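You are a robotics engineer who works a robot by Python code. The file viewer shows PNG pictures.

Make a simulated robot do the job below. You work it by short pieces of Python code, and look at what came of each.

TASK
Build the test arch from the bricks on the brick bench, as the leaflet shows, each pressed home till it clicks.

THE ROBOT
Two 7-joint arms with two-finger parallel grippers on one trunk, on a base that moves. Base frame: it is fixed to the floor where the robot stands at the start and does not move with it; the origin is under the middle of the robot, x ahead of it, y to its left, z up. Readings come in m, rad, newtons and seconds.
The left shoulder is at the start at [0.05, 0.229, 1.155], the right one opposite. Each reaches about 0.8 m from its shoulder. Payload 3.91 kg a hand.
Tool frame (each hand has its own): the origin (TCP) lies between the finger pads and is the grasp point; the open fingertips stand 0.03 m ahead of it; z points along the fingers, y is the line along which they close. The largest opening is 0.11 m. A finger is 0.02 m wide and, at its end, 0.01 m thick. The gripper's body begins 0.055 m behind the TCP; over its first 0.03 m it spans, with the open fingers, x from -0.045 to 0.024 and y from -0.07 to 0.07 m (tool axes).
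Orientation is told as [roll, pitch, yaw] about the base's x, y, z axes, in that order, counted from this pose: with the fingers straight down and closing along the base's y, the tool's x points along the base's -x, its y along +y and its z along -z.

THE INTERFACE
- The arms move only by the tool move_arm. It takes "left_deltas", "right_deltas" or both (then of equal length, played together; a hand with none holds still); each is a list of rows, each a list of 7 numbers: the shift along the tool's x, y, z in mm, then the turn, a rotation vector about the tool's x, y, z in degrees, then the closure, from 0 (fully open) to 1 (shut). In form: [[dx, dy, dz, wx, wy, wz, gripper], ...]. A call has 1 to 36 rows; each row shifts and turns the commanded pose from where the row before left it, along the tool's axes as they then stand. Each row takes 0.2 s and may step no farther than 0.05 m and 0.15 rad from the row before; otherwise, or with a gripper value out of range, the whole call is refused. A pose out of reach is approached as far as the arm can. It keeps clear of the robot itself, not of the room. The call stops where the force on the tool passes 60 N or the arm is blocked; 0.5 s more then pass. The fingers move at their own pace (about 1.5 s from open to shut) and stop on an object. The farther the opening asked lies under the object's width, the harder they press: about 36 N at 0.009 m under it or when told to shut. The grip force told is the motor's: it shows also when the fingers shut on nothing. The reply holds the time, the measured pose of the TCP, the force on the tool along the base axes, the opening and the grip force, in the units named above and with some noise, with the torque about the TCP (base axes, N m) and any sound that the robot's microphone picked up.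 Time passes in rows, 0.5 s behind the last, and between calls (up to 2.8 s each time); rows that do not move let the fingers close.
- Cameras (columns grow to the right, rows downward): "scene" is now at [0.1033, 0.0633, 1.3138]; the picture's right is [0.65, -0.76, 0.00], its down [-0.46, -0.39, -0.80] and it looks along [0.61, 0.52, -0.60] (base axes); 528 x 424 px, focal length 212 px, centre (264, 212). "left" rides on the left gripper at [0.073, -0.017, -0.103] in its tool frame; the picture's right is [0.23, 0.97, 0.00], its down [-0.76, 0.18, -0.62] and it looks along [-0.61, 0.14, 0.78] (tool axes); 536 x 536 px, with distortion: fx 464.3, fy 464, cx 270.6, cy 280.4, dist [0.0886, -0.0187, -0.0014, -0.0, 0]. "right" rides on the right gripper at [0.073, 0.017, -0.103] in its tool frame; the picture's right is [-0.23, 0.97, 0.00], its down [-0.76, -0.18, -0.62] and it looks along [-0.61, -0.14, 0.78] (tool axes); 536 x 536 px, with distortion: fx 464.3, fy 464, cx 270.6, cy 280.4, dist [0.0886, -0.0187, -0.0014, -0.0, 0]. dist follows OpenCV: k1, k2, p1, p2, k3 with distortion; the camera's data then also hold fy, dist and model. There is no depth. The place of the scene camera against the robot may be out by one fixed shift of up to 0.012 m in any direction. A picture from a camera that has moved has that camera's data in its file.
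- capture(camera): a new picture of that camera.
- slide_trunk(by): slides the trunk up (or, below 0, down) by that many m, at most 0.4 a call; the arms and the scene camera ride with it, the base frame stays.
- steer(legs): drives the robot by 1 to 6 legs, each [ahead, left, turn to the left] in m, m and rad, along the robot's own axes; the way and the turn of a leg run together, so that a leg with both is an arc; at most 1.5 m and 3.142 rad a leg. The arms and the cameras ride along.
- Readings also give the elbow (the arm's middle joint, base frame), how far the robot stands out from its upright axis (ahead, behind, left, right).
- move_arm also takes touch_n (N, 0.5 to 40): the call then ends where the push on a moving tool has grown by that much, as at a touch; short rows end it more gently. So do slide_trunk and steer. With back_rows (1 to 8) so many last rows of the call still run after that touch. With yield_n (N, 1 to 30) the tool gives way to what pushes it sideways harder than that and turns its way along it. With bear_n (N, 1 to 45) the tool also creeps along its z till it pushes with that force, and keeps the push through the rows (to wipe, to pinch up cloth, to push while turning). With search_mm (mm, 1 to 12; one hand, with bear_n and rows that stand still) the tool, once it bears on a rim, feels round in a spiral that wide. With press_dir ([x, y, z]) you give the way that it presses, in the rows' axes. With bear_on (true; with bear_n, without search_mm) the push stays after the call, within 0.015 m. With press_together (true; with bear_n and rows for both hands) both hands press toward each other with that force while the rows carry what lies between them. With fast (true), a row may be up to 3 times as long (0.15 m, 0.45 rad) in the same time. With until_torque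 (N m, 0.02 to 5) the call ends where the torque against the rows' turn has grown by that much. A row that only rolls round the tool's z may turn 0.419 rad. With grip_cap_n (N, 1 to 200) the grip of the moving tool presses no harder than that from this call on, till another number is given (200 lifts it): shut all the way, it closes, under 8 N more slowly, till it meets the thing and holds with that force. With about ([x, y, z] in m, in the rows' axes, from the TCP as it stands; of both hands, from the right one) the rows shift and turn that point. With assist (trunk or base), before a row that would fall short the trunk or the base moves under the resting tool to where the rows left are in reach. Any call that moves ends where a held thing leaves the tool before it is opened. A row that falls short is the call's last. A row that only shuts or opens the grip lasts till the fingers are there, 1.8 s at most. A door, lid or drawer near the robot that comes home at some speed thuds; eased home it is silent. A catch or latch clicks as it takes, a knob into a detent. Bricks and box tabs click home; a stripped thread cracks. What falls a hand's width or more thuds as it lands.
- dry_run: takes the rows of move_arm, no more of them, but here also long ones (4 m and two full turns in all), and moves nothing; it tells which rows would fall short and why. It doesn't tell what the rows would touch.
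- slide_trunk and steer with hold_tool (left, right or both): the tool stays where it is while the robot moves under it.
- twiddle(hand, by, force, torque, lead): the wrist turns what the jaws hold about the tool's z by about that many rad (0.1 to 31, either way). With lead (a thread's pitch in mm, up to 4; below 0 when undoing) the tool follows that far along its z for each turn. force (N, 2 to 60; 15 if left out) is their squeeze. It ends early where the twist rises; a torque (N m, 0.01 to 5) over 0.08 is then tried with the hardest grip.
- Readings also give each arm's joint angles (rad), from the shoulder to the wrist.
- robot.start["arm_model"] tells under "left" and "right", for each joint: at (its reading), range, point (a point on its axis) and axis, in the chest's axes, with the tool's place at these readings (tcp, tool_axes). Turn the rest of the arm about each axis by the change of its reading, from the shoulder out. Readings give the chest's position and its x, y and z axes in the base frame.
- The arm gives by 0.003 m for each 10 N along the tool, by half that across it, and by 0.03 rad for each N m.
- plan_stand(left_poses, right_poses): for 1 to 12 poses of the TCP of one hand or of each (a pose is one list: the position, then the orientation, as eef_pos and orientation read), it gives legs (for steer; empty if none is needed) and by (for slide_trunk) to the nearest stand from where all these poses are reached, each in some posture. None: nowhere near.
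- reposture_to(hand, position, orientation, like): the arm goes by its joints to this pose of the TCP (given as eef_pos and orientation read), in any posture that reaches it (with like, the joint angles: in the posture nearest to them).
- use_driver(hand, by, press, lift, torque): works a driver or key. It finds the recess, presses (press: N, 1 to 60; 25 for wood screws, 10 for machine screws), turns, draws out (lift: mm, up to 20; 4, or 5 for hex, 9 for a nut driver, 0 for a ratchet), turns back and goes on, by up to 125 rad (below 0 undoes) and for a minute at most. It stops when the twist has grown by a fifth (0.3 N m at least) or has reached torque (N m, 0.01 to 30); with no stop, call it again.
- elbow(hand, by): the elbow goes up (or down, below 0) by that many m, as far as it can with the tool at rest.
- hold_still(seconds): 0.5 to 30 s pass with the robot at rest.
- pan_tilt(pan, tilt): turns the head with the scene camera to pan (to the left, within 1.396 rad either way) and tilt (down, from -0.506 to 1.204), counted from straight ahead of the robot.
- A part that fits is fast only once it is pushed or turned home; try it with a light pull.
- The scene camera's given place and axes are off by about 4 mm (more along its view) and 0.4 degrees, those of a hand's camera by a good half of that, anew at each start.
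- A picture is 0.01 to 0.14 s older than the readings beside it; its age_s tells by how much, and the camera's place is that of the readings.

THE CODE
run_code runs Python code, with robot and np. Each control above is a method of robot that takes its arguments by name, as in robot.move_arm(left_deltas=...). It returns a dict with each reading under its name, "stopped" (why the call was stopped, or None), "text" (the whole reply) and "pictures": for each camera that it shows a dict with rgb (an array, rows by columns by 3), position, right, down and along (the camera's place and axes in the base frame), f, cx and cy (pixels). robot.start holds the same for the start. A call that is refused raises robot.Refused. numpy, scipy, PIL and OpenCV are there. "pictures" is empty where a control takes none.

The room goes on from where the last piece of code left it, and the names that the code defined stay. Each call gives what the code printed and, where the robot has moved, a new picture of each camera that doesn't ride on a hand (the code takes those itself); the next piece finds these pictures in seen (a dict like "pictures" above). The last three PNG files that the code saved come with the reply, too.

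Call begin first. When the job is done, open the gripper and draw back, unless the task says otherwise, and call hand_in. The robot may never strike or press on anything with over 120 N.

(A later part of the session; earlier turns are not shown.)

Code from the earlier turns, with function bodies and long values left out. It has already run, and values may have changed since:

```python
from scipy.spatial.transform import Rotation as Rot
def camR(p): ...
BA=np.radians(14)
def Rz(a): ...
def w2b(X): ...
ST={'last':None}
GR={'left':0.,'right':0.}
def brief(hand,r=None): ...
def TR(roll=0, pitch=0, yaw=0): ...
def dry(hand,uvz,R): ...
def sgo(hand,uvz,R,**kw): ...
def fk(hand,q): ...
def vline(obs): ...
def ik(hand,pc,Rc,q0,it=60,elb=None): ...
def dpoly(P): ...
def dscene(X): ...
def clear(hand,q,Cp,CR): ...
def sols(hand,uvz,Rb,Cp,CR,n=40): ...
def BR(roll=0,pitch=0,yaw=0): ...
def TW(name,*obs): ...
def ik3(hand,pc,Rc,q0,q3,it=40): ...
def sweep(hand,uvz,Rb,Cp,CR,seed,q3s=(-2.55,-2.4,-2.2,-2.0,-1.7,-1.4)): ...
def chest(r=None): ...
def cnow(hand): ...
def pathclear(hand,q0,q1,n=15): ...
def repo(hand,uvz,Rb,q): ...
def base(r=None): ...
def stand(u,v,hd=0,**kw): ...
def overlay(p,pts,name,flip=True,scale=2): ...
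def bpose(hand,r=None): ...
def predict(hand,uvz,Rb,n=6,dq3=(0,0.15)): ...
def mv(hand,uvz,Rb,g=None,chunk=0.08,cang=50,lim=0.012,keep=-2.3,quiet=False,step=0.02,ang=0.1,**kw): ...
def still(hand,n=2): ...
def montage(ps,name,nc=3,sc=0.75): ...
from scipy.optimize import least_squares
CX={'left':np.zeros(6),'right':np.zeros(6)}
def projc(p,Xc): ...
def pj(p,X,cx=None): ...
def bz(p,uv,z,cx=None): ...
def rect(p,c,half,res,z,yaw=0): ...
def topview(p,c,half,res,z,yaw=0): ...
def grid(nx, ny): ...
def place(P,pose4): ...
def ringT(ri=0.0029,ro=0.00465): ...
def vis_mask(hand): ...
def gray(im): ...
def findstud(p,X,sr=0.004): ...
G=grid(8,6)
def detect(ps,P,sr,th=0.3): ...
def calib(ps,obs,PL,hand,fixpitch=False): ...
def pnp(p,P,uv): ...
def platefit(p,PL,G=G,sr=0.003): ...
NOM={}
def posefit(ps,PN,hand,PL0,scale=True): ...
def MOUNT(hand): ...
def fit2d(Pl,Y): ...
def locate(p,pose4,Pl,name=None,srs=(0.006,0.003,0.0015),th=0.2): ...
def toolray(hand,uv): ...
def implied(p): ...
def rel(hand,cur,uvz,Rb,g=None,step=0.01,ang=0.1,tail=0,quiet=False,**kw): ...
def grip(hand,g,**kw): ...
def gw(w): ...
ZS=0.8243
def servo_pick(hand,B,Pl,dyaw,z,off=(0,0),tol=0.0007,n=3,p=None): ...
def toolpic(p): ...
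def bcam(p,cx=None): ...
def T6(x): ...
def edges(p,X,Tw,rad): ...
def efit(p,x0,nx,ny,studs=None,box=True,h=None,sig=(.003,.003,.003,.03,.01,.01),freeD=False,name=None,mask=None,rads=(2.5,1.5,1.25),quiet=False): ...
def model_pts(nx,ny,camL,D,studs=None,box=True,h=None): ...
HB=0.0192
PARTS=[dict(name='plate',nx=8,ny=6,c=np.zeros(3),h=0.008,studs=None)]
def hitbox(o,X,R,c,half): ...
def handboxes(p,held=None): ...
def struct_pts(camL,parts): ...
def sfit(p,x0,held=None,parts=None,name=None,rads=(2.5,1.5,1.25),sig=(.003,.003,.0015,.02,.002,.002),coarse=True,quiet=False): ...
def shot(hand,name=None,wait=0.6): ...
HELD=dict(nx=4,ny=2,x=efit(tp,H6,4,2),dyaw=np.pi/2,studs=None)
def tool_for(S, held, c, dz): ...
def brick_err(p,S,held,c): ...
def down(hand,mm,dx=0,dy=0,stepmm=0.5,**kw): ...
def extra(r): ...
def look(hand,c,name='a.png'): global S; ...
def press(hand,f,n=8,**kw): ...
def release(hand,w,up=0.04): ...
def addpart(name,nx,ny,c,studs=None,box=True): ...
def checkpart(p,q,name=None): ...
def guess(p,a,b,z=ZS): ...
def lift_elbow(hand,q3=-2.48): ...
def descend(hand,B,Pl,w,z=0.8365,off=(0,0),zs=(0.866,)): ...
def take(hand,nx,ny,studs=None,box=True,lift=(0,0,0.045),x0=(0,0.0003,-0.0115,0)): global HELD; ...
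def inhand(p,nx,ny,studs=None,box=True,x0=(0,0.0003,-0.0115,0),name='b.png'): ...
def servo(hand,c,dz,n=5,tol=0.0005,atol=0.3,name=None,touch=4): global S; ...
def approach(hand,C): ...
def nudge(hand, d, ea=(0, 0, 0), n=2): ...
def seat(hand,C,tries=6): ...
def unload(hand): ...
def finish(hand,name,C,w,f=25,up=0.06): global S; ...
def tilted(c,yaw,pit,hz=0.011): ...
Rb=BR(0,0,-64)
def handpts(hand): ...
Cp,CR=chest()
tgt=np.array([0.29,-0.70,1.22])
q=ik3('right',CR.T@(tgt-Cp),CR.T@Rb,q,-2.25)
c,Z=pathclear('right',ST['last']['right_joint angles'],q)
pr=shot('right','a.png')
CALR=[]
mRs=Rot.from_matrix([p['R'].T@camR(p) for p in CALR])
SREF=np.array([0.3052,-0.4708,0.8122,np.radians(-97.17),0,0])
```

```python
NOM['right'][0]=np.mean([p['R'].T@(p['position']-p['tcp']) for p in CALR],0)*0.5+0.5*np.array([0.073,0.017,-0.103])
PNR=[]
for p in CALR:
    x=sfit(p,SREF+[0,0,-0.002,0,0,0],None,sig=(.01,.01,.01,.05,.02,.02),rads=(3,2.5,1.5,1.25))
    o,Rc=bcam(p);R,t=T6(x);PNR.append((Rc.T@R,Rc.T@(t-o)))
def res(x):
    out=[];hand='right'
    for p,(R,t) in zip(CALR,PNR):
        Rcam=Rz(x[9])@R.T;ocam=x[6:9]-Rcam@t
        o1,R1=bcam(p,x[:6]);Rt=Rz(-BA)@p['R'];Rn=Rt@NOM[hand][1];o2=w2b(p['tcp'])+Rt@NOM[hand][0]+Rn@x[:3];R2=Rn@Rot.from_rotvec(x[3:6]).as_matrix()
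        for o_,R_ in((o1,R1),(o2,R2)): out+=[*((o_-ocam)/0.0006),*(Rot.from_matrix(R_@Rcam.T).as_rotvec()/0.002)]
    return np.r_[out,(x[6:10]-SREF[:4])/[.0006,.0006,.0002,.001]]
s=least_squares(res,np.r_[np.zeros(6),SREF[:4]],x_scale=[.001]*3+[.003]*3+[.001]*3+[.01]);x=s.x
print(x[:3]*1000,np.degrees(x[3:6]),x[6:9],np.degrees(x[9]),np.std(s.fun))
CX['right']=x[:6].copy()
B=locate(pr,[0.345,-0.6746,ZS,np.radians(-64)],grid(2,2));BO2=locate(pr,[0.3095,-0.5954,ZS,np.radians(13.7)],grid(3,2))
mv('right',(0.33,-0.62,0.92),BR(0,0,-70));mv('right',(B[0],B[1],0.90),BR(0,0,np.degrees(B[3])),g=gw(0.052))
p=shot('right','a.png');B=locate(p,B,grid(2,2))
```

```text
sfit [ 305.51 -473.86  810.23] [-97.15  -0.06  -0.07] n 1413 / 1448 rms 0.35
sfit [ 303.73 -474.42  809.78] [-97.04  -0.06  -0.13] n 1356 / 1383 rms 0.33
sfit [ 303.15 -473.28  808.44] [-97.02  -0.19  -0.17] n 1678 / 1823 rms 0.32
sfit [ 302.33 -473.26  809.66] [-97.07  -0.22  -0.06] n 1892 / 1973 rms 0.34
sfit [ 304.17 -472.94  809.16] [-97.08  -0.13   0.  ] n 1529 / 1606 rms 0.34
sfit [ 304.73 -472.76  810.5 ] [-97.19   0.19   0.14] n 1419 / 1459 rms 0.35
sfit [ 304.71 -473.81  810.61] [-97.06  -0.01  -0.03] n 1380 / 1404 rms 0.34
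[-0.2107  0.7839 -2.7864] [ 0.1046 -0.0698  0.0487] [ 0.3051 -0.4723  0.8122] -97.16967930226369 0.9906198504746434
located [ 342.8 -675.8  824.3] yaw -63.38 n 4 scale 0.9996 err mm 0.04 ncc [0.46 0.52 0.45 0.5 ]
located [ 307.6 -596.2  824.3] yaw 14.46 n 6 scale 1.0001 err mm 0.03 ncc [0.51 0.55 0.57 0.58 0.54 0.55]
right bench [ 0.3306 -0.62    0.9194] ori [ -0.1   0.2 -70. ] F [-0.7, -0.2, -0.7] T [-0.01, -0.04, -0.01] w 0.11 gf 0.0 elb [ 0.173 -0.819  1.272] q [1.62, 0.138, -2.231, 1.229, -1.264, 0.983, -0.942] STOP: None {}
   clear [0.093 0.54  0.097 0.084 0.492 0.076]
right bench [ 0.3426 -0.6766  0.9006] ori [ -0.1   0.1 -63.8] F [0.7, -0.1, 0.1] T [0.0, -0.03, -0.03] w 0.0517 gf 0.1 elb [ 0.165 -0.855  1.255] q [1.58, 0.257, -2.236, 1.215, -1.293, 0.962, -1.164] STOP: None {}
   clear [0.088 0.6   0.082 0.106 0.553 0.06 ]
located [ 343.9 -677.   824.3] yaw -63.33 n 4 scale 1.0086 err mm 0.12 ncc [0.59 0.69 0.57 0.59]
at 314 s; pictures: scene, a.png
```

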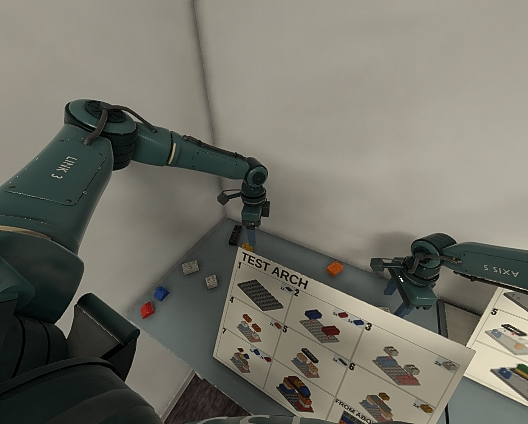

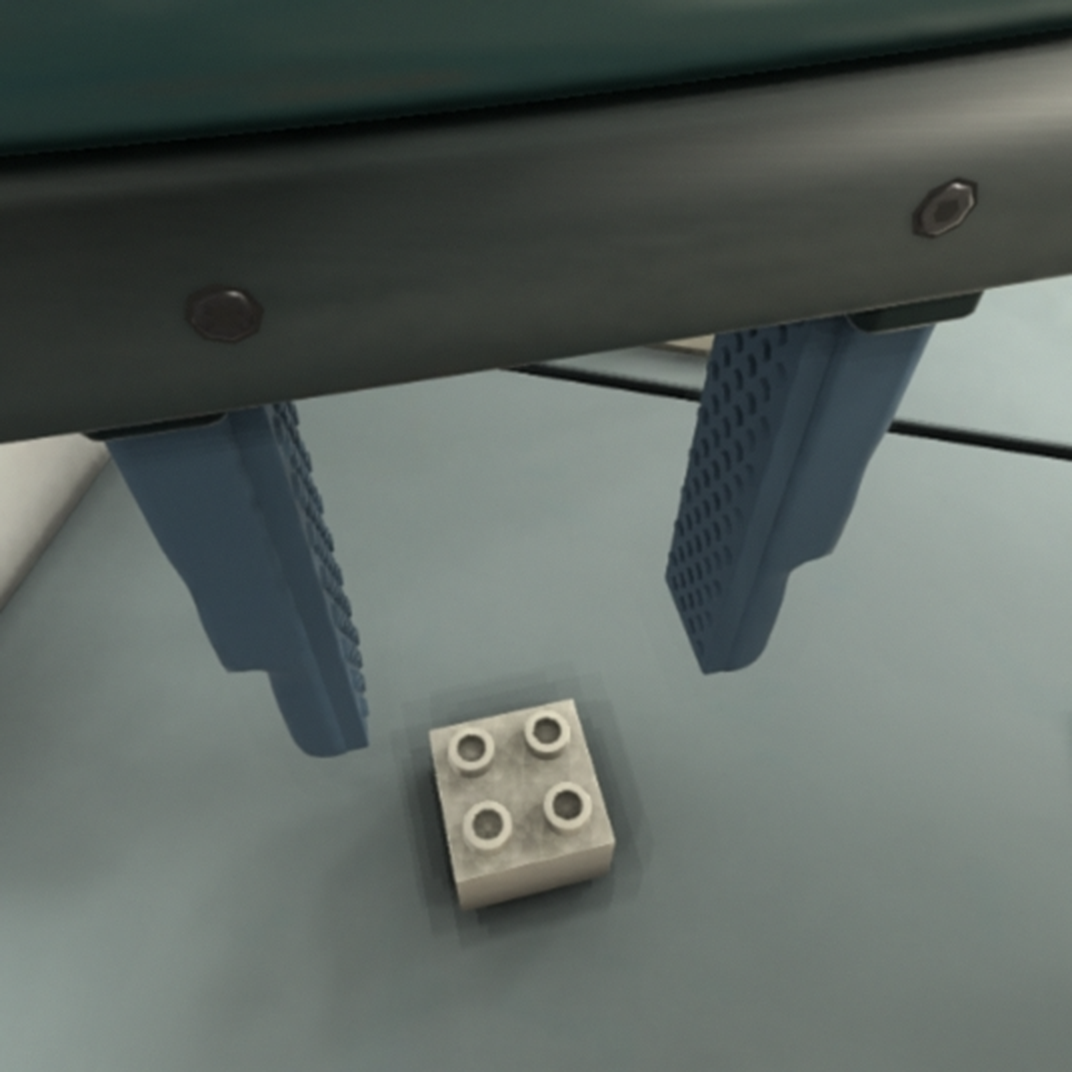

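```python
lift_elbow('right')
B=descend('right',B,grid(2,2),0.052,z=0.837)
p=take('right',2,2,lift=(0,0,0.05),x0=(0,0,-0.012,0))
S=SREF+[0,-0.001,0,0,0,0]
C=np.array([0.048,0,2*HB]);t,Rb=tool_for(S,HELD,C,0.025)
mv('right',(0.32,-0.60,0.92),BR(0,0,-85));mv('right',t+[0,0,0.02],Rb);lift_elbow('right');mv('right',t,Rb)
p,e,ea=look('right',C)
```

```text
elbow [1.646, 0.176, -2.419, 1.203, -1.103, 0.848, -1.225] [0.093 0.599 0.084 0.106 0.552 0.061]
right bench [ 0.3458 -0.6786  0.8643] ori [  0.1   0.1 -63.8] F [-0.2, -0.1, -0.5] T [-0.02, 0.0, -0.02] w 0.0517 gf 0.0 elb [ 0.171 -0.835  1.24 ] q [1.504, 0.194, -2.311, 1.103, -1.239, 0.876, -1.215] STOP: None {}
   clear [0.07  0.601 0.082 0.124 0.554 0.059]
located [ 343.1 -676.8  824.3] yaw -63.55 n 4 scale 1.0041 err mm 0.05 ncc [0.56 0.71 0.5  0.55]
  err [-0.7  1.2 -1.8] [-0.2   0.04  0.29]
pred True [0.047 0.598 0.081 0.127 0.552 0.059]
located [ 345.8 -675.3  824.3] yaw -63.55 n 4 scale 0.9999 err mm 0.05 ncc [0.56 0.73 0.49 0.56]
  err [ -0.3   0.3 -26. ] [ 0.12 -0.33 -0.2 ]
located [ 343.7 -676.3  824.3] yaw -63.32 n 4 scale 0.9984 err mm 0.06 ncc [0.62 0.7  0.52 0.57]
  err [0.8 1.3 0.4] [ 0.25  0.22 -0.13]
located [ 343.6 -674.4  824.3] yaw -63.4 n 4 scale 1.0027 err mm 0.06 ncc [0.6  0.69 0.51 0.54]
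  err [ 0.3 -0.1 -0. ] [-0.15  0.02  0.32]
[0.048 0.598 0.083 0.137 0.551 0.06 ]
right bench [ 0.3445 -0.6751  0.8387] ori [  0.2   0.1 -63.7] F [-0.6, -1.0, 1.9] T [-0.01, 0.02, 0.02] w 0.0306 gf 36.3 elb [ 0.161 -0.841  1.203] q [1.384, 0.216, -2.164, 1.04, -1.396, 0.932, -1.21] STOP: None {}
right bench [ 0.3446 -0.6747  0.8895] ori [  0.2   0.1 -63.7] F [-0.3, -0.5, 0.0] T [-0.03, -0.03, -0.02] w 0.0306 gf 35.8 elb [ 0.166 -0.858  1.241] q [1.501, 0.274, -2.145, 1.183, -1.393, 0.993, -1.154] STOP: None {}
located [ -0.9  -0.1 -12. ] yaw -0.09 n 4 scale 0.991 err mm 0.15 ncc [0.48 0.56 0.35 0.44]
efit [ -0.03  -0.25 -13.35] [-0.08  0.   -0.  ] n 116 / 128 rms 0.32 {}
efit [  0.23  -0.26 -13.6 ] [-0.05 -0.   -0.  ] n 224 / 248 rms 0.47 {}
right bench [ 0.3183 -0.6009  0.9194] ori [ -0.1  -0.1 -84.9] F [-0.6, -0.2, -0.8] T [0.02, -0.02, 0.03] w 0.0306 gf 35.9 elb [ 0.177 -0.804  1.274] q [1.611, 0.098, -2.238, 1.241, -1.276, 0.967, -0.625] STOP: None {}
   clear [0.085 0.522 0.108 0.076 0.474 0.095]
right bench [ 0.301  -0.5219  0.9099] ori [ -0.1  -0.1 -97.2] F [1.0, 0.4, 0.9] T [-0.05, 0.06, -0.01] w 0.0306 gf 36.1 elb [ 0.169 -0.725  1.277] q [1.604, -0.166, -2.356, 1.084, -1.094, 0.915, -0.375] STOP: None {}
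   clear [0.067 0.443 0.125 0.063 0.399 0.113]
  elbow [1.62, -0.206, -2.435, 1.07, -0.998, 0.866, -0.41] [0.065 0.443 0.126 0.063 0.399 0.114]
right bench [ 0.2993 -0.5197  0.8894] ori [ -0.1   0.  -97.2] F [0.5, 0.0, 0.0] T [0.0, 0.02, 0.02] w 0.0306 gf 36.0 elb [ 0.166 -0.715  1.261] q [1.592, -0.194, -2.4, 1.056, -1.052, 0.887, -0.394] STOP: None {}
   clear [0.061 0.442 0.127 0.071 0.398 0.114]
  brick err [-0.19  0.31 25.63] [-0.04  0.13 -0.12] fit [806.   815.     0.33] S [ 305.  -471.9  811.7] -97.17 F [0.0, 0.5, -0.4]
at 335 s; pictures: scene, b.png, a.png
```

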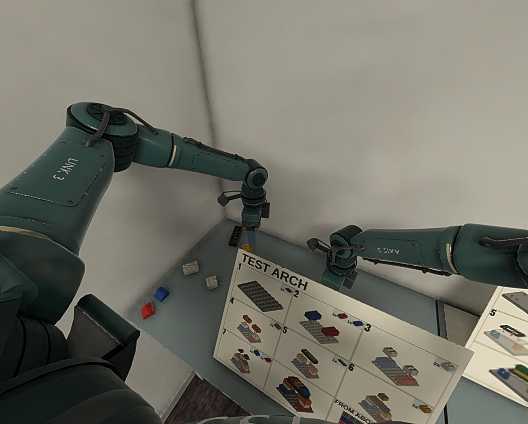

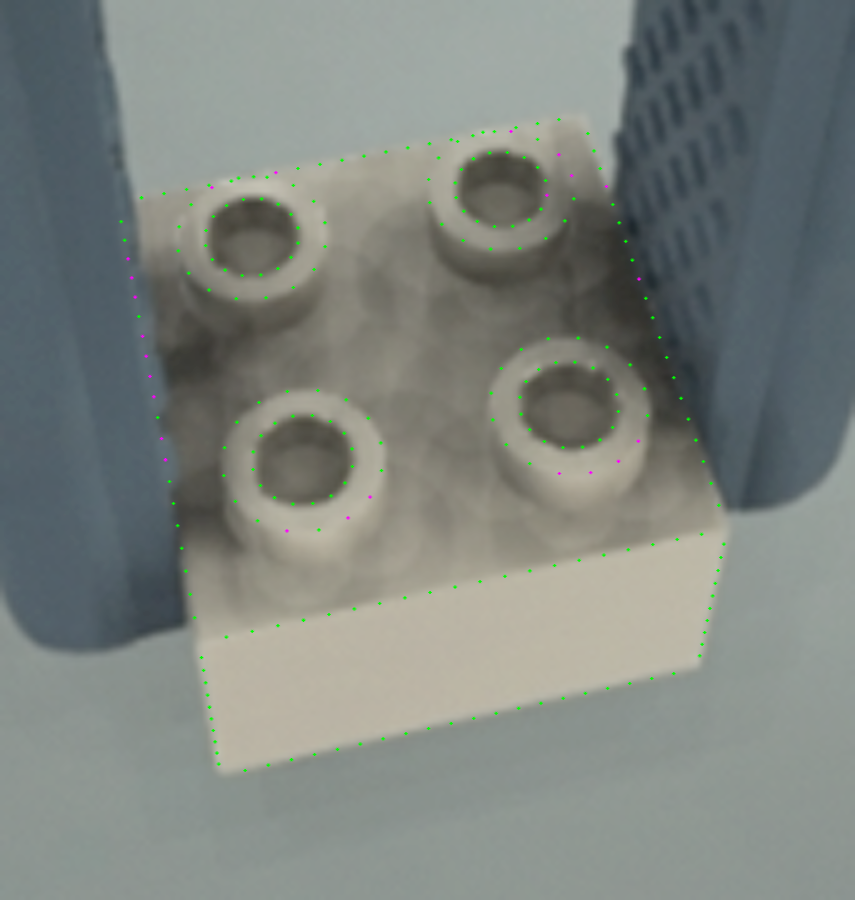

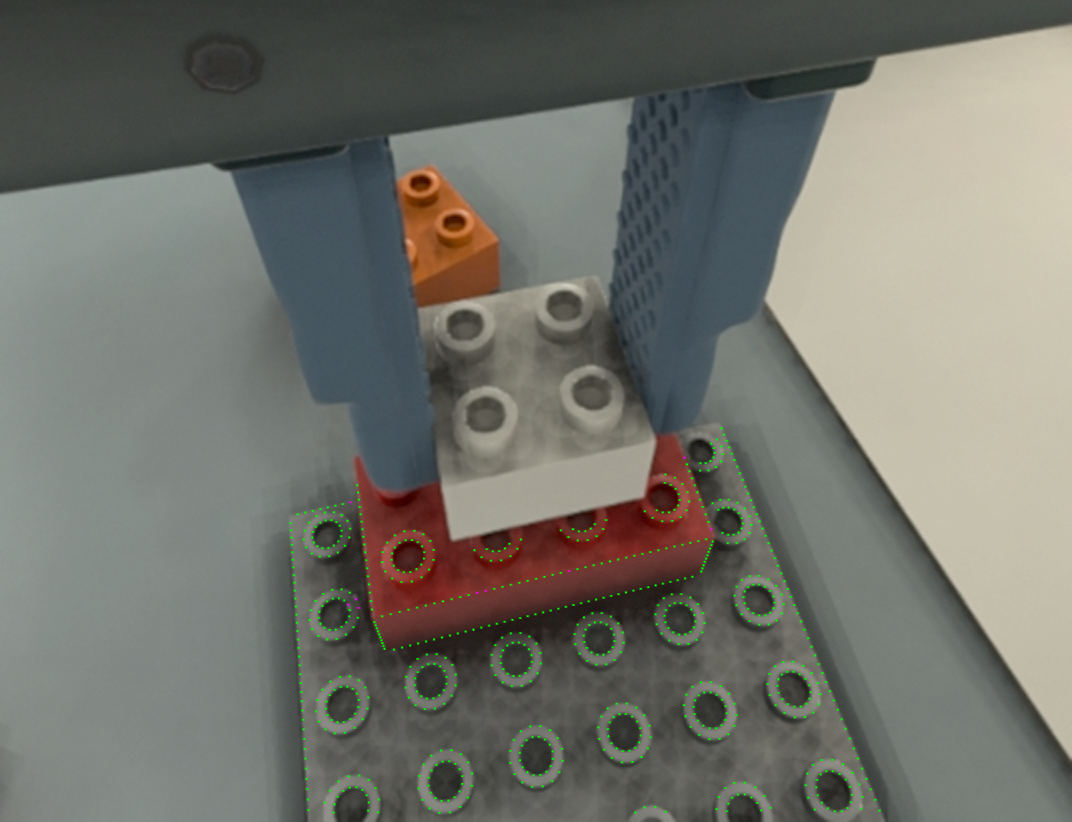

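```python
def put(hand,name,C,w,f=25,up=0.05):
    servo(hand,C,0.014,n=1);servo(hand,C,0.0075,n=2,tol=0.001)
    ok=seat(hand,C);print('seated',ok)
    if ok: return finish(hand,name,C,w,f,up)
put('right','whiteR',C,0.05)
```

```text
brick err [-0.28  0.22 25.58] [-0.06  0.14 -0.12] fit [809.   815.     0.34] S [ 305.1 -471.9  811.7] -97.16 cl 0.061
  brick err [ 1.98 -0.09 13.23] [ 0.22 -0.4  -0.02] fit [761.   786.     0.36] S [ 304.5 -471.1  812.3] -97.12 cl 0.052
  brick err [ 1.96 -0.17 13.18] [ 0.2  -0.4  -0.01] fit [764.   785.     0.35] S [ 304.5 -471.1  812.3] -97.12 cl 0.052
  brick err [-0.12  0.67  6.84] [-0.17  0.03 -0.06] fit [761.   771.     0.35] S [ 303.8 -472.   812.6] -97.14 cl 0.048
  brick err [-0.2   0.67  6.91] [-0.18  0.03 -0.03] fit [762.   772.     0.35] S [ 303.9 -472.1  812.6] -97.16 F [0.3, -0.6, -0.4]
  brick err [-0.16  0.5   4.97] [-0.09  0.01 -0.01] fit [734.   744.     0.33] S [ 304.8 -472.5  811.8] -97.14 F [0.4, -0.1, 1.1]
  brick err [ 0.68 -1.2   5.49] [-0.09  0.03 -0.02] fit [751.   758.     0.35] S [ 305.3 -472.8  812.5] -97.19 F [1.0, 0.1, 0.0]
  brick err [-0.38 -0.08  5.34] [ 0.34  0.36 -0.01] fit [734.   743.     0.35] S [ 303.6 -471.7  812.5] -97.07 F [-0.1, -0.2, 0.0]
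  brick err [-0.02 -0.04  3.02] [ 0.29  0.3  -0.13] fit [729.   737.     0.34] S [ 305.4 -472.4  812.1] -97.04 F [-0.5, -0.9, 4.4]
seated True
right bench [ 0.2994 -0.5197  0.8638] ori [  0.2   0.2 -97.1] F [-3.5, -3.9, 24.0] T [-0.19, 0.21, -0.01] w 0.0306 gf 36.2 elb [ 0.166 -0.732  1.214] q [1.426, -0.126, -2.189, 0.986, -1.344, 0.993, -0.358] STOP: None {'heard': 'click'}
   >> heard: click
  brick err [-0.04 -0.01 -0.26] [ 0.24  0.16 -0.1 ] fit [709.   715.     0.34] S [ 305.5 -472.9  812.9] -97.15 F [-2.9, -4.6, 24.1]
  Fz 23.5
  Fz 9.5
  Fz 5.8
right bench [ 0.3    -0.5181  0.8647] ori [  0.2   0.2 -97. ] F [0.2, 0.8, 0.5] T [0.02, -0.02, -0.01] w 0.0502 gf 0.1 elb [ 0.166 -0.736  1.215] q [1.431, -0.122, -2.189, 0.998, -1.349, 0.99, -0.349] STOP: None {}
right bench [ 0.2985 -0.519   0.9128] ori [  0.3   0.2 -97. ] F [0.0, 0.1, 0.1] T [0.0, 0.02, -0.01] w 0.0502 gf 0.0 elb [ 0.172 -0.751  1.248] q [1.545, -0.079, -2.149, 1.126, -1.328, 1.04, -0.302] STOP: None {}
sfit [ 304.86 -471.3   811.13] [-97.09   0.04  -0.07] n 1055 / 1073 rms 0.37
whiteR offset mm [ 0.18 -0.08 -0.53] deg [ 0.02 -0.03  0.39]
at 356 s; pictures: scene, a.png
```

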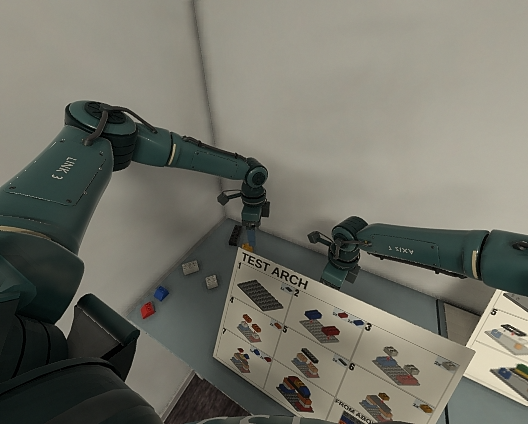

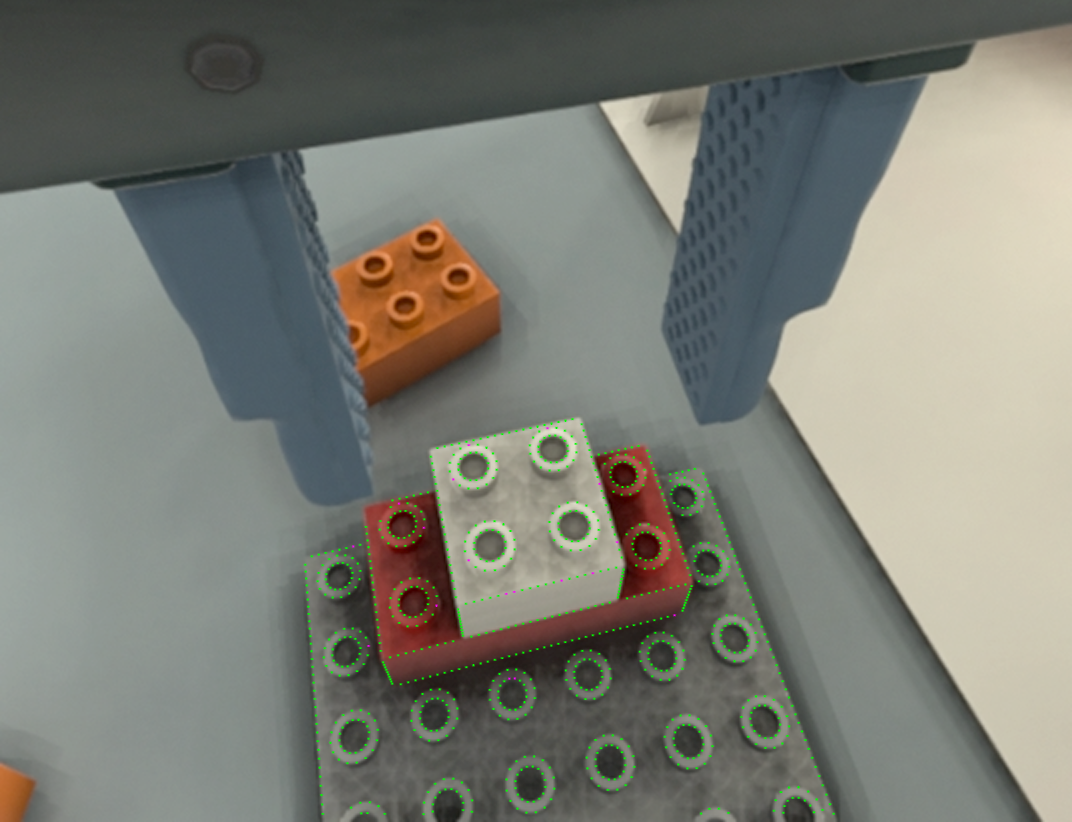

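```python
mv('right',(0.31,-0.60,1.0),BR(0,0,-90));mv('right',(0.31,-0.70,1.17),BR(0,0,-70));mv('right',(0.20,-0.85,1.20),BR(0,0,-50))
q0=np.array(ST['last']['left_joint angles']);Cp,CR=chest()
print('here');sweep('left',(0.19,-0.178,0.837),BR(0,0,-42),Cp,CR,[1,1,-1.5,1.6,1.1,-1.2,-0.2],(-2.55,-1.5,-1.0,-0.7,-0.4,-0.1))
for st in [(-0.27,-0.56),(-0.27,-0.64)]:
    print(st);sweep('left',(0.19,-0.178,0.837),BR(0,0,-42),np.r_[st,1.278],np.eye(3),q0,(-2.5,-2.1))
```

```text
right bench [ 0.3084 -0.6006  1.0002] ori [  0.1   0.  -90.2] F [0.8, 1.1, -0.4] T [-0.03, 0.01, -0.02] w 0.0502 gf 0.0 elb [ 0.169 -0.821  1.338] q [1.806, 0.152, -2.217, 1.414, -1.194, 1.03, -0.49] STOP: None {}
   clear [0.118 0.522 0.12  0.058 0.475 0.11 ]
right bench [ 0.3049 -0.699   1.1688] ori [  0.2   0.  -70. ] F [-0.4, -0.4, 0.1] T [0.01, 0.01, 0.02] w 0.0502 gf 0.1 elb [ 0.106 -0.91   1.431] q [2.187, 0.452, -2.197, 1.585, -1.004, 1.283, -1.049] STOP: None {}
   clear [0.258 0.622 0.122 0.117 0.573 0.1  ]
right bench [ 0.202  -0.8512  1.1998] ori [ -0.1   0.1 -49.8] F [0.8, 0.1, 0.0] T [-0.01, -0.02, 0.03] w 0.0502 gf 0.0 elb [-0.019 -1.06   1.384] q [2.381, 1.082, -2.161, 2.009, -1.19, 1.56, -1.457] STOP: None {}
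   clear [0.279 0.707 0.224 0.144 0.733 0.201]
here
    [ 0.078 -0.006  0.237  0.075  0.092  0.217] [ 1.62  1.   -2.55  1.68  1.47 -0.64 -0.02] [ 0.04 -0.08  1.27]
    [ 0.078 -0.03   0.237  0.075  0.092  0.217] [ 0.86  1.18 -1.5   1.68  1.21 -1.02 -0.14] [-0.03 -0.05  1.19]
    [ 0.078 -0.024  0.237  0.075  0.092  0.217] [ 0.48  1.13 -1.    1.68  1.1  -1.18 -0.22] [-0.06 -0.06  1.15]
    [ 0.078 -0.013  0.237  0.075  0.092  0.217] [ 0.27  1.05 -0.7   1.68  1.   -1.29 -0.29] [-0.07 -0.07  1.12]
    [0.078 0.012 0.237 0.075 0.092 0.217] [ 0.11  0.9  -0.4   1.68  0.87 -1.44 -0.4 ] [-0.09 -0.09  1.08]
    [0.078 0.063 0.237 0.075 0.092 0.217] [ 0.02  0.65 -0.1   1.68  0.65 -1.62 -0.59] [-0.11 -0.15  1.03]
(-0.27, -0.56)
    [0.078 0.037 0.237 0.075 0.092 0.217] [ 1.56  0.78 -2.5   1.33  1.87 -0.67 -0.33] [ 0.01 -0.12  1.26]
    [0.078 0.014 0.237 0.075 0.092 0.217] [ 1.35  0.91 -2.1   1.33  1.6  -0.86 -0.28] [-0.02 -0.1   1.22]
(-0.27, -0.64)
    [0.078 0.097 0.237 0.075 0.092 0.217] [ 1.52  0.87 -2.5   1.15  2.07 -0.7  -0.67] [-0.01 -0.18  1.25]
    [0.078 0.082 0.237 0.075 0.092 0.217] [ 1.33  0.97 -2.1   1.15  1.77 -0.85 -0.59] [-0.04 -0.17  1.22]
at 372 s; pictures: scene
```

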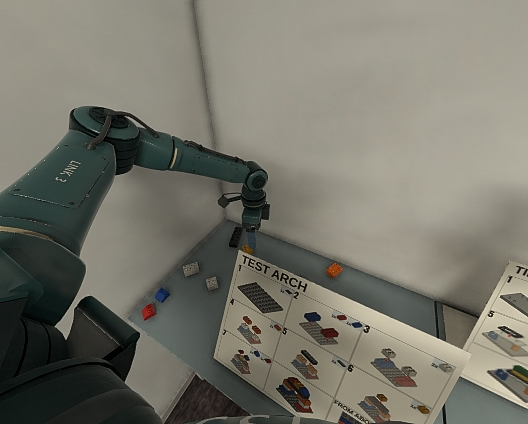

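```python
lift_elbow('left');mv('left',(0.34,-0.205,0.93),BR(0,0,-60),g=gw(0.052));lift_elbow('left')
def stepclear(du,dv):
    Cp,CR=chest();out={}
    for hd in('left','right'):
        out[hd]=np.min([clear(hd,ST['last'][hd+'_joint angles'],Cp+s*np.array([du,dv,0]),CR) for s in np.linspace(0,1,8)],0).ravel()
    print({k:np.round(v,3) for k,v in out.items()});return min(v.min() for v in out.values())
def step(u,v,lim=0.02,**kw):
    b=base();assert stepclear(u-b[0],v-b[1])>lim
    r=stand(u,v,b[2] if abs(b[2])<1.5 else 0,**kw);brief('left');print(np.round(cnow('left').ravel(),3));return r
step(-0.315,-0.565)
mv('left',(0.19,-0.18,0.905),BR(0,0,-42))
p=shot('left','a.png');B=locate(p,[0.19,-0.178,ZS,np.radians(-42)],grid(2,2))
```

```text
elbow [1.854, 0.663, -2.459, 1.422, 1.967, -0.929, -0.698] [0.129 0.068 0.093 0.095 0.144 0.071]
left bench [ 0.3397 -0.2048  0.9296] ori [ -0.2   0.2 -60.1] F [-0.8, 0.3, -0.4] T [0.0, -0.06, 0.04] w 0.0522 gf 0.1 elb [ 0.098 -0.122  1.275] q [1.632, 0.787, -2.225, 1.272, 1.822, -1.009, -0.651] STOP: None {}
   clear [0.139 0.041 0.088 0.124 0.1   0.065]
  elbow [1.766, 0.709, -2.475, 1.285, 2.016, -0.897, -0.7] [0.14  0.058 0.088 0.124 0.1   0.064]
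{'left': array([0.063, 0.058, 0.088, 0.031, 0.1  , 0.064]), 'right': array([0.28 , 0.708, 0.224, 0.136, 0.734, 0.202])}
base [-0.3183 -0.5626  0.1521] None
left bench [ 0.2097 -0.2077  0.9301] ori [ -0.1   0.1 -60. ] F [-1.2, -0.3, 0.2] T [-0.03, 0.03, 0.02] w 0.0522 gf 0.1 elb [-0.023 -0.141  1.302] q [1.763, 0.709, -2.473, 1.285, 2.016, -0.897, -0.7] STOP: None {}
[0.062 0.06  0.216 0.032 0.102 0.193]
left bench [ 0.1899 -0.1808  0.9042] ori [  0.   -0.1 -42. ] F [0.2, -0.3, -0.1] T [0.02, -0.04, 0.01] w 0.0522 gf 0.1 elb [-0.045 -0.112  1.269] q [1.592, 0.845, -2.258, 1.286, 1.806, -0.935, -0.374] STOP: None {}
   clear [0.075 0.032 0.238 0.053 0.095 0.217]
located [ 190.  -176.5  824.3] yaw -39.77 n 4 scale 1.0025 err mm 0.05 ncc [0.65 0.64 0.61 0.58]
at 379 s; pictures: scene, a.png
```

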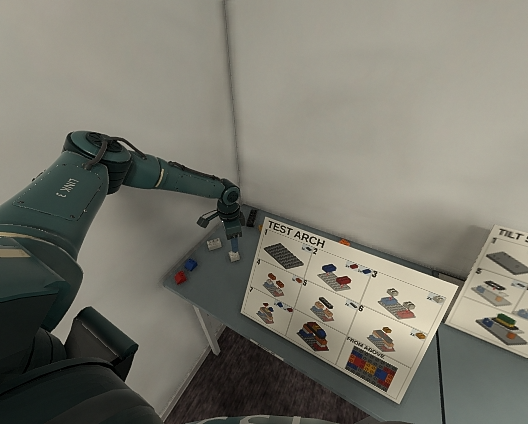

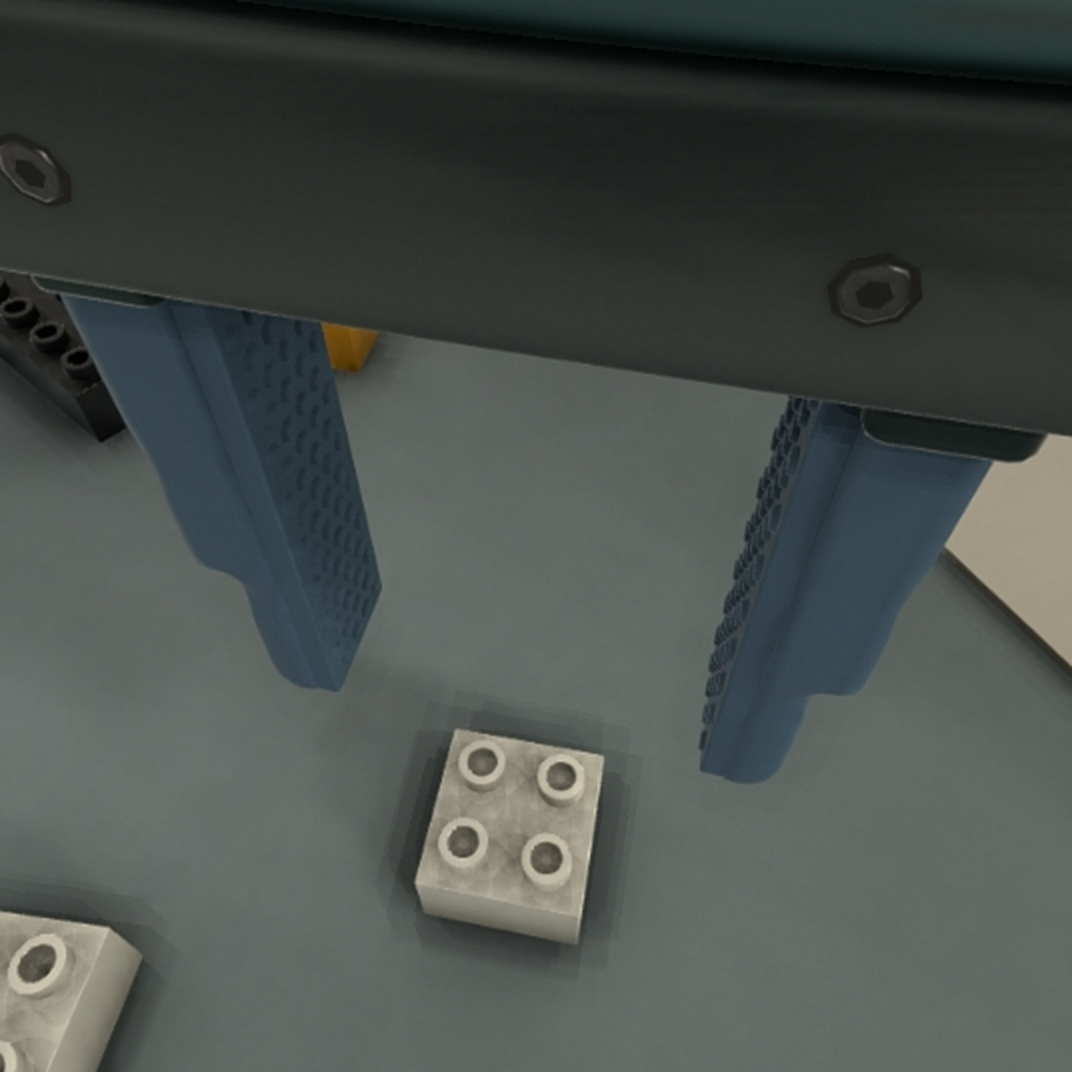

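```python
lift_elbow('left')
B=descend('left',B,grid(2,2),0.052,z=0.837)
p=take('left',2,2,lift=(0,-0.005,0.05),x0=(0,0,-0.012,0))
mv('left',(0.215,-0.205,0.93),BR(0,0,-60));lift_elbow('left')
step(-0.188,-0.563,touch_n=10)
C=np.array([-0.048,0,2*HB]);S=SREF.copy();t,Rb=tool_for(S,HELD,C,0.025)
mv('left',(0.32,-0.33,0.93),BR(0,0,-85));mv('left',t+[0,0,0.02],Rb);lift_elbow('left');mv('left',t,Rb)
p,e,ea=look('left',C)
```

```text
elbow [1.672, 0.789, -2.428, 1.285, 1.93, -0.855, -0.405] [0.076 0.042 0.237 0.055 0.094 0.216]
left bench [ 0.192  -0.1762  0.8657] ori [  0.1   0.2 -39.7] F [-0.2, -0.3, 0.8] T [-0.02, -0.01, 0.04] w 0.0522 gf 0.2 elb [-0.031 -0.13   1.251] q [1.506, 0.771, -2.311, 1.169, 1.888, -0.841, -0.4] STOP: None {}
   clear [0.076 0.048 0.236 0.068 0.09  0.217]
located [ 190.7 -175.7  824.3] yaw -39.73 n 4 scale 1.0065 err mm 0.09 ncc [0.65 0.62 0.5  0.59]
  err [ 0.4 -0.1 -1.4] [ 0.02 -0.03 -0.02]
pred True [0.078 0.046 0.236 0.072 0.089 0.216]
located [ 191.3 -176.8  824.3] yaw -39.62 n 4 scale 1.0196 err mm 0.24 ncc [0.61 0.6  0.52 0.58]
  err [  0.2  -0.1 -28. ] [-0.13  0.01  0.03]
located [ 190.9 -176.5  824.3] yaw -39.79 n 4 scale 1.0114 err mm 0.18 ncc [0.63 0.55 0.57 0.61]
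  err [ 0.1 -0.5  1. ] [-0.1  -0.03 -0.04]
[0.081 0.049 0.235 0.081 0.088 0.216]
left bench [ 0.1916 -0.1758  0.8358] ori [  0.1   0.1 -39.7] F [-0.4, 0.4, 0.0] T [-0.01, 0.01, 0.01] w 0.0302 gf 35.9 elb [-0.039 -0.133  1.219] q [1.358, 0.763, -2.157, 1.079, 1.808, -0.859, -0.419] STOP: None {}
left bench [ 0.1912 -0.181   0.8869] ori [  0.1   0.1 -39.7] F [0.5, 0.1, -0.3] T [-0.01, -0.03, 0.0] w 0.0302 gf 36.1 elb [-0.046 -0.113  1.243] q [1.468, 0.852, -2.114, 1.239, 1.723, -0.965, -0.335] STOP: None {}
located [  0.6   0.4 -12. ] yaw -0.09 n 4 scale 1.0162 err mm 0.25 ncc [0.48 0.5  0.44 0.51]
efit [ -0.3    0.24 -10.55] [-0.19  0.   -0.  ] n 118 / 128 rms 0.38 {}
efit [ -0.07   0.25 -10.69] [-0.12  0.   -0.  ] n 228 / 248 rms 0.48 {}
left bench [ 0.2157 -0.2038  0.9298] ori [ -0.1   0.1 -60.1] F [0.2, -0.3, -1.2] T [0.0, 0.01, -0.01] w 0.0302 gf 36.1 elb [-0.029 -0.128  1.276] q [1.602, 0.778, -2.196, 1.23, 1.82, -1.014, -0.679] STOP: None {}
   clear [0.066 0.047 0.21  0.036 0.1   0.187]
  elbow [1.709, 0.705, -2.429, 1.229, 2.005, -0.908, -0.726] [0.066 0.062 0.211 0.037 0.099 0.187]
{'left': array([0.066, 0.062, 0.08 , 0.037, 0.099, 0.057]), 'right': array([0.278, 0.711, 0.22 , 0.135, 0.735, 0.197])}
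base [-0.1798 -0.5628  0.0948] None
left bench [ 0.3485 -0.2044  0.9284] ori [  0.1   0.1 -60. ] F [-0.5, 0.4, 0.1] T [0.0, -0.03, 0.0] w 0.0302 gf 36.4 elb [ 0.113 -0.147  1.297] q [1.71, 0.707, -2.428, 1.229, 2.004, -0.908, -0.726] STOP: None {}
[0.148 0.06  0.079 0.135 0.097 0.055]
left bench [ 0.3177 -0.3333  0.9308] ori [ -0.1  -0.3 -85. ] F [0.0, 1.0, 0.1] T [0.0, 0.02, 0.0] w 0.0302 gf 36.2 elb [ 0.124 -0.159  1.274] q [1.606, 0.653, -2.147, 1.492, 1.655, -1.016, -0.679] STOP: None {}
   clear [0.088 0.077 0.108 0.071 0.209 0.094]
left bench [ 0.3122 -0.4241  0.904 ] ori [ -0.1   0.  -96.9] F [-0.2, 0.5, -1.0] T [-0.01, 0.02, -0.01] w 0.0302 gf 35.7 elb [ 0.159 -0.23   1.266] q [1.571, 0.401, -2.196, 1.426, 1.676, -0.955, -0.703] STOP: None {}
   clear [0.071 0.146 0.116 0.075 0.297 0.103]
  elbow [1.716, 0.283, -2.45, 1.436, 1.915, -0.78, -0.75] [0.075 0.177 0.116 0.074 0.297 0.103]
left bench [ 0.3112 -0.4238  0.8874] ori [  0.1   0.  -96.9] F [-0.3, 0.2, 0.6] T [0.01, -0.02, 0.02] w 0.0302 gf 35.9 elb [ 0.169 -0.261  1.283] q [1.635, 0.297, -2.4, 1.395, 1.836, -0.796, -0.733] STOP: None {}
   clear [0.069 0.174 0.117 0.081 0.297 0.105]
  brick err [-0.13 -1.01 25.15] [-0.02 -0.08  0.  ] fit [616.   647.     0.37] S [ 306.5 -471.4  811.4] -97.05 F [-0.1, 0.3, -0.4]
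at 405 s; pictures: scene, b.png, a.png
```

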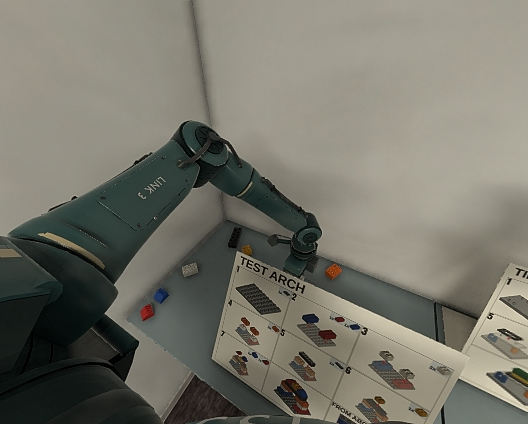

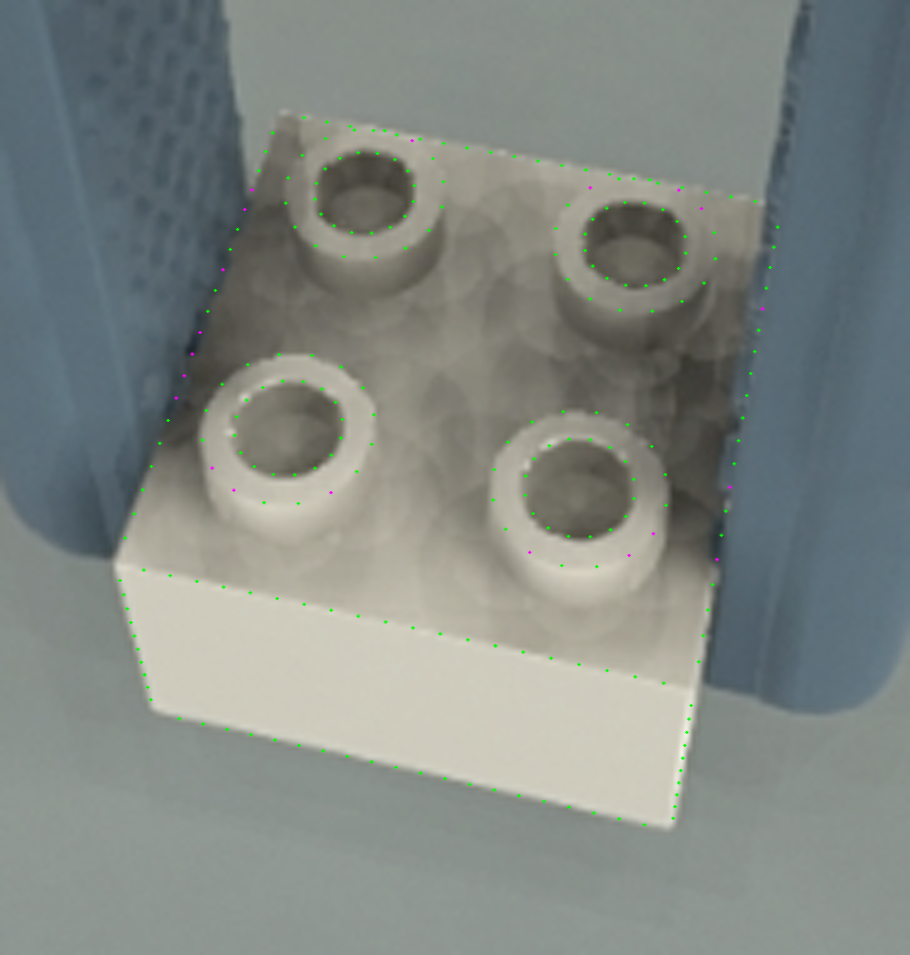

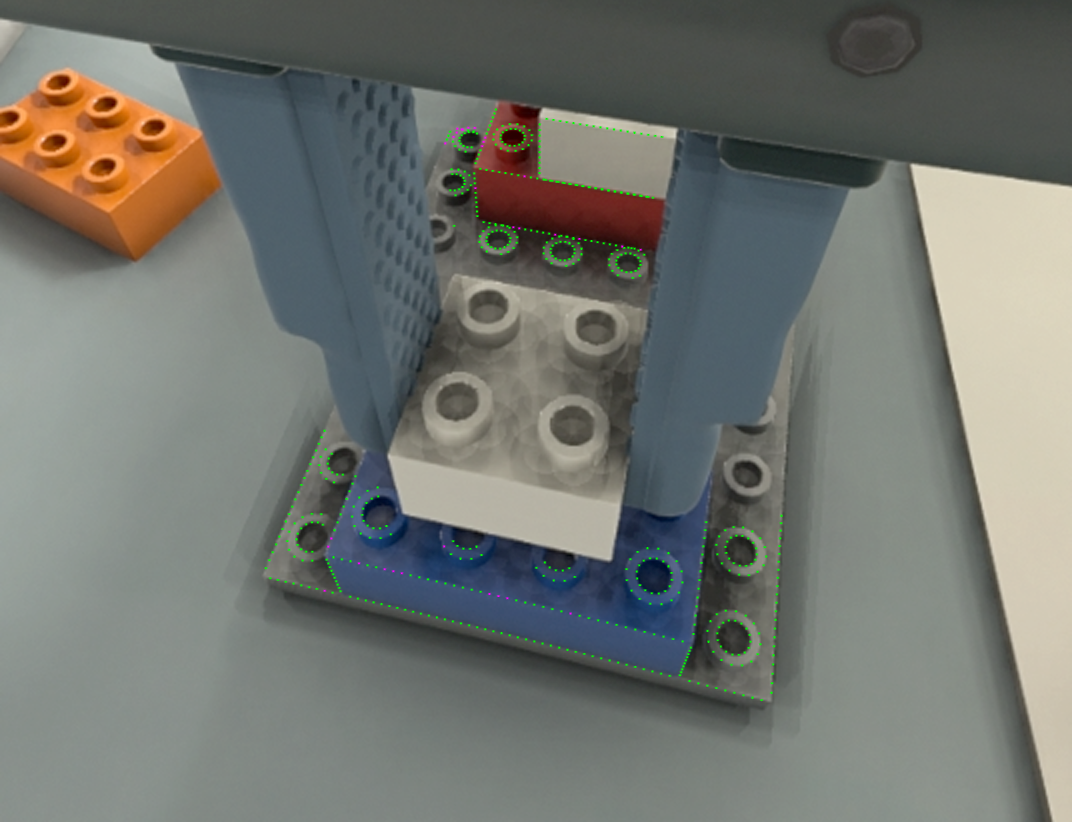

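```python
put('left','whiteL',C,0.05)
```

```text
brick err [-0.14 -1.09 25.07] [-0.02 -0.07  0.  ] fit [619.   648.     0.37] S [ 306.5 -471.3  811.4] -97.05 cl 0.069
  brick err [-0.83  1.73 15.5 ] [ 0.03 -0.08  0.02] fit [528.   551.     0.36] S [ 306.  -471.7  813.7] -97.12 cl 0.066
  brick err [-0.78  1.76 15.5 ] [ 0.03 -0.09  0.  ] fit [529.   554.     0.37] S [ 306.  -471.7  813.7] -97.11 cl 0.066
  brick err [0.13 0.   5.14] [ 0.16  0.25 -0.08] fit [516.   535.     0.36] S [ 305.6 -470.9  812.4] -97.11 cl 0.054
  brick err [0.55 0.12 6.68] [-0.06 -0.11 -0.11] fit [520.   536.     0.37] S [ 305.3 -471.6  811.6] -97.13 cl 0.052
  brick err [0.6  0.12 6.69] [-0.07 -0.1  -0.11] fit [521.   537.     0.35] S [ 305.4 -471.7  811.5] -97.13 F [-0.5, -0.1, -0.4]
  brick err [-0.11 -0.05  6.07] [-0.1  -0.11 -0.11] fit [517.   535.     0.36] S [ 306.5 -471.6  812.2] -97.11 F [0.7, 0.3, -0.4]
  brick err [-0.2   0.02  3.46] [-0.15 -0.09 -0.  ] fit [450.   467.     0.36] S [ 305.5 -471.3  813.1] -97.22 F [0.4, -0.9, 0.8]
seated True
left bench [ 0.3137 -0.4247  0.8613] ori [  0.    0.2 -96.9] F [-6.8, 2.1, 24.9] T [0.0, 0.2, -0.03] w 0.0302 gf 35.9 elb [ 0.159 -0.235  1.227] q [1.442, 0.379, -2.14, 1.323, 1.602, -0.948, -0.724] STOP: None {'heard': 'click'}
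   >> heard: click
  brick err [ 2.45  0.3  -2.33] [0.05 0.41 0.28] fit [331.   493.     0.57] S [ 306.3 -469.3  813.6] -97.39 F [-6.0, 2.0, 24.1]
NO CLICK / not home
at 417 s; pictures: scene, a.png
```

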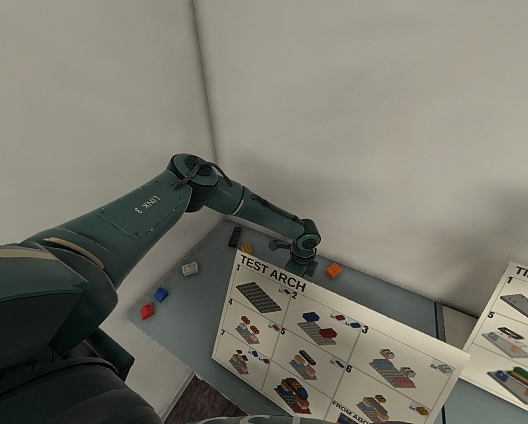

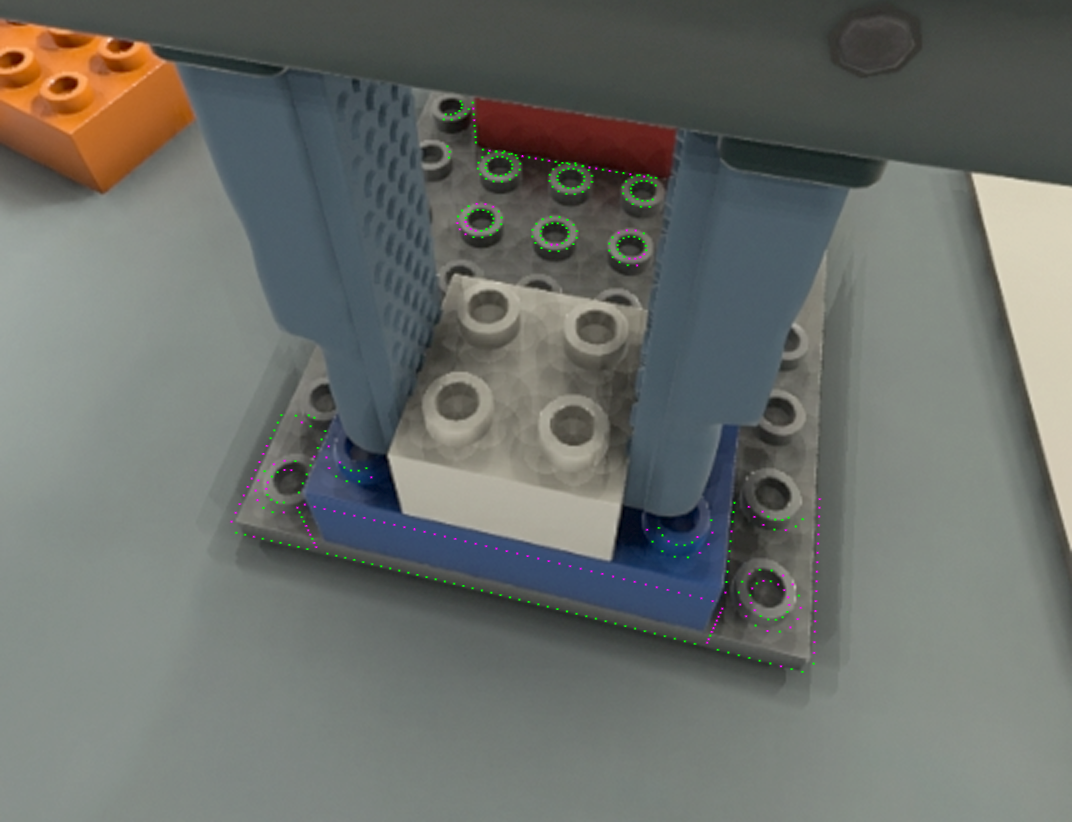

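```python
_sfit=sfit
def sfit(p,x0,held=None,name=None,quiet=False,**kw):
    best=None
    for dz in(0,-0.0013,0.0013,-0.0026,0.0026):
        x1=np.r_[x0[:2],0.8122+dz,x0[3]];x=_sfit(p,x1,held,quiet=True,**kw);q=sfit.q;sc=q[0]/max(q[1],1)-0.5*q[2]
        if best is None or sc>best[0]: best=(sc,x,q)
        if q[0]/max(q[1],1)>0.93 and q[2]<0.42: break
    x=best[1];q=best[2]
    if name: x=_sfit(p,x,held,quiet=True,name=name,coarse=False,rads=(1.25,),**kw);q=sfit.q
    sfit.q=q
    if not quiet: print('sfit',np.round(x[:3]*1000,2),np.round(np.degrees(x[3:]),2),np.round(q,2))
    return x
S=SREF.copy();p,e,ea=look('left',C,'b.png')
if abs(e[2])<0.0008 and np.abs(e[:2]).max()<0.0008:
    release('left',0.05,0.05);p=shot('left');addpart('whiteL',2,2,C);S=sfit(p,S,None,name='a.png');checkpart(p,PARTS[-1])
```

```text
brick err [-0.15  0.07 -0.18] [-0.06  0.07  0.09] fit [423.   441.     0.37] S [ 306.4 -471.9  811.1] -97.21 F [-6.2, 2.3, 23.2]
  Fz 24.1
  Fz 7.0
  Fz 5.6
left bench [ 0.3132 -0.4249  0.8626] ori [  0.    0.2 -96.9] F [-0.8, 0.9, 0.3] T [0.0, -0.01, -0.01] w 0.0504 gf 0.1 elb [ 0.159 -0.235  1.222] q [1.443, 0.384, -2.136, 1.335, 1.593, -0.949, -0.716] STOP: None {}
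left bench [ 0.3109 -0.4249  0.9085] ori [  0.    0.2 -96.8] F [0.2, 0.0, 0.6] T [0.03, -0.03, 0.02] w 0.0504 gf 0.2 elb [ 0.157 -0.218  1.255] q [1.536, 0.438, -2.101, 1.447, 1.607, -1.028, -0.686] STOP: None {}
sfit [ 306.14 -472.2   811.77] [-97.15   0.09   0.16] [1606.   1709.      0.35]
whiteL offset mm [ 0.03  0.01 -0.19] deg [ 0.02 -0.08 -0.06]
at 425 s; pictures: scene, b.png, a.png
```

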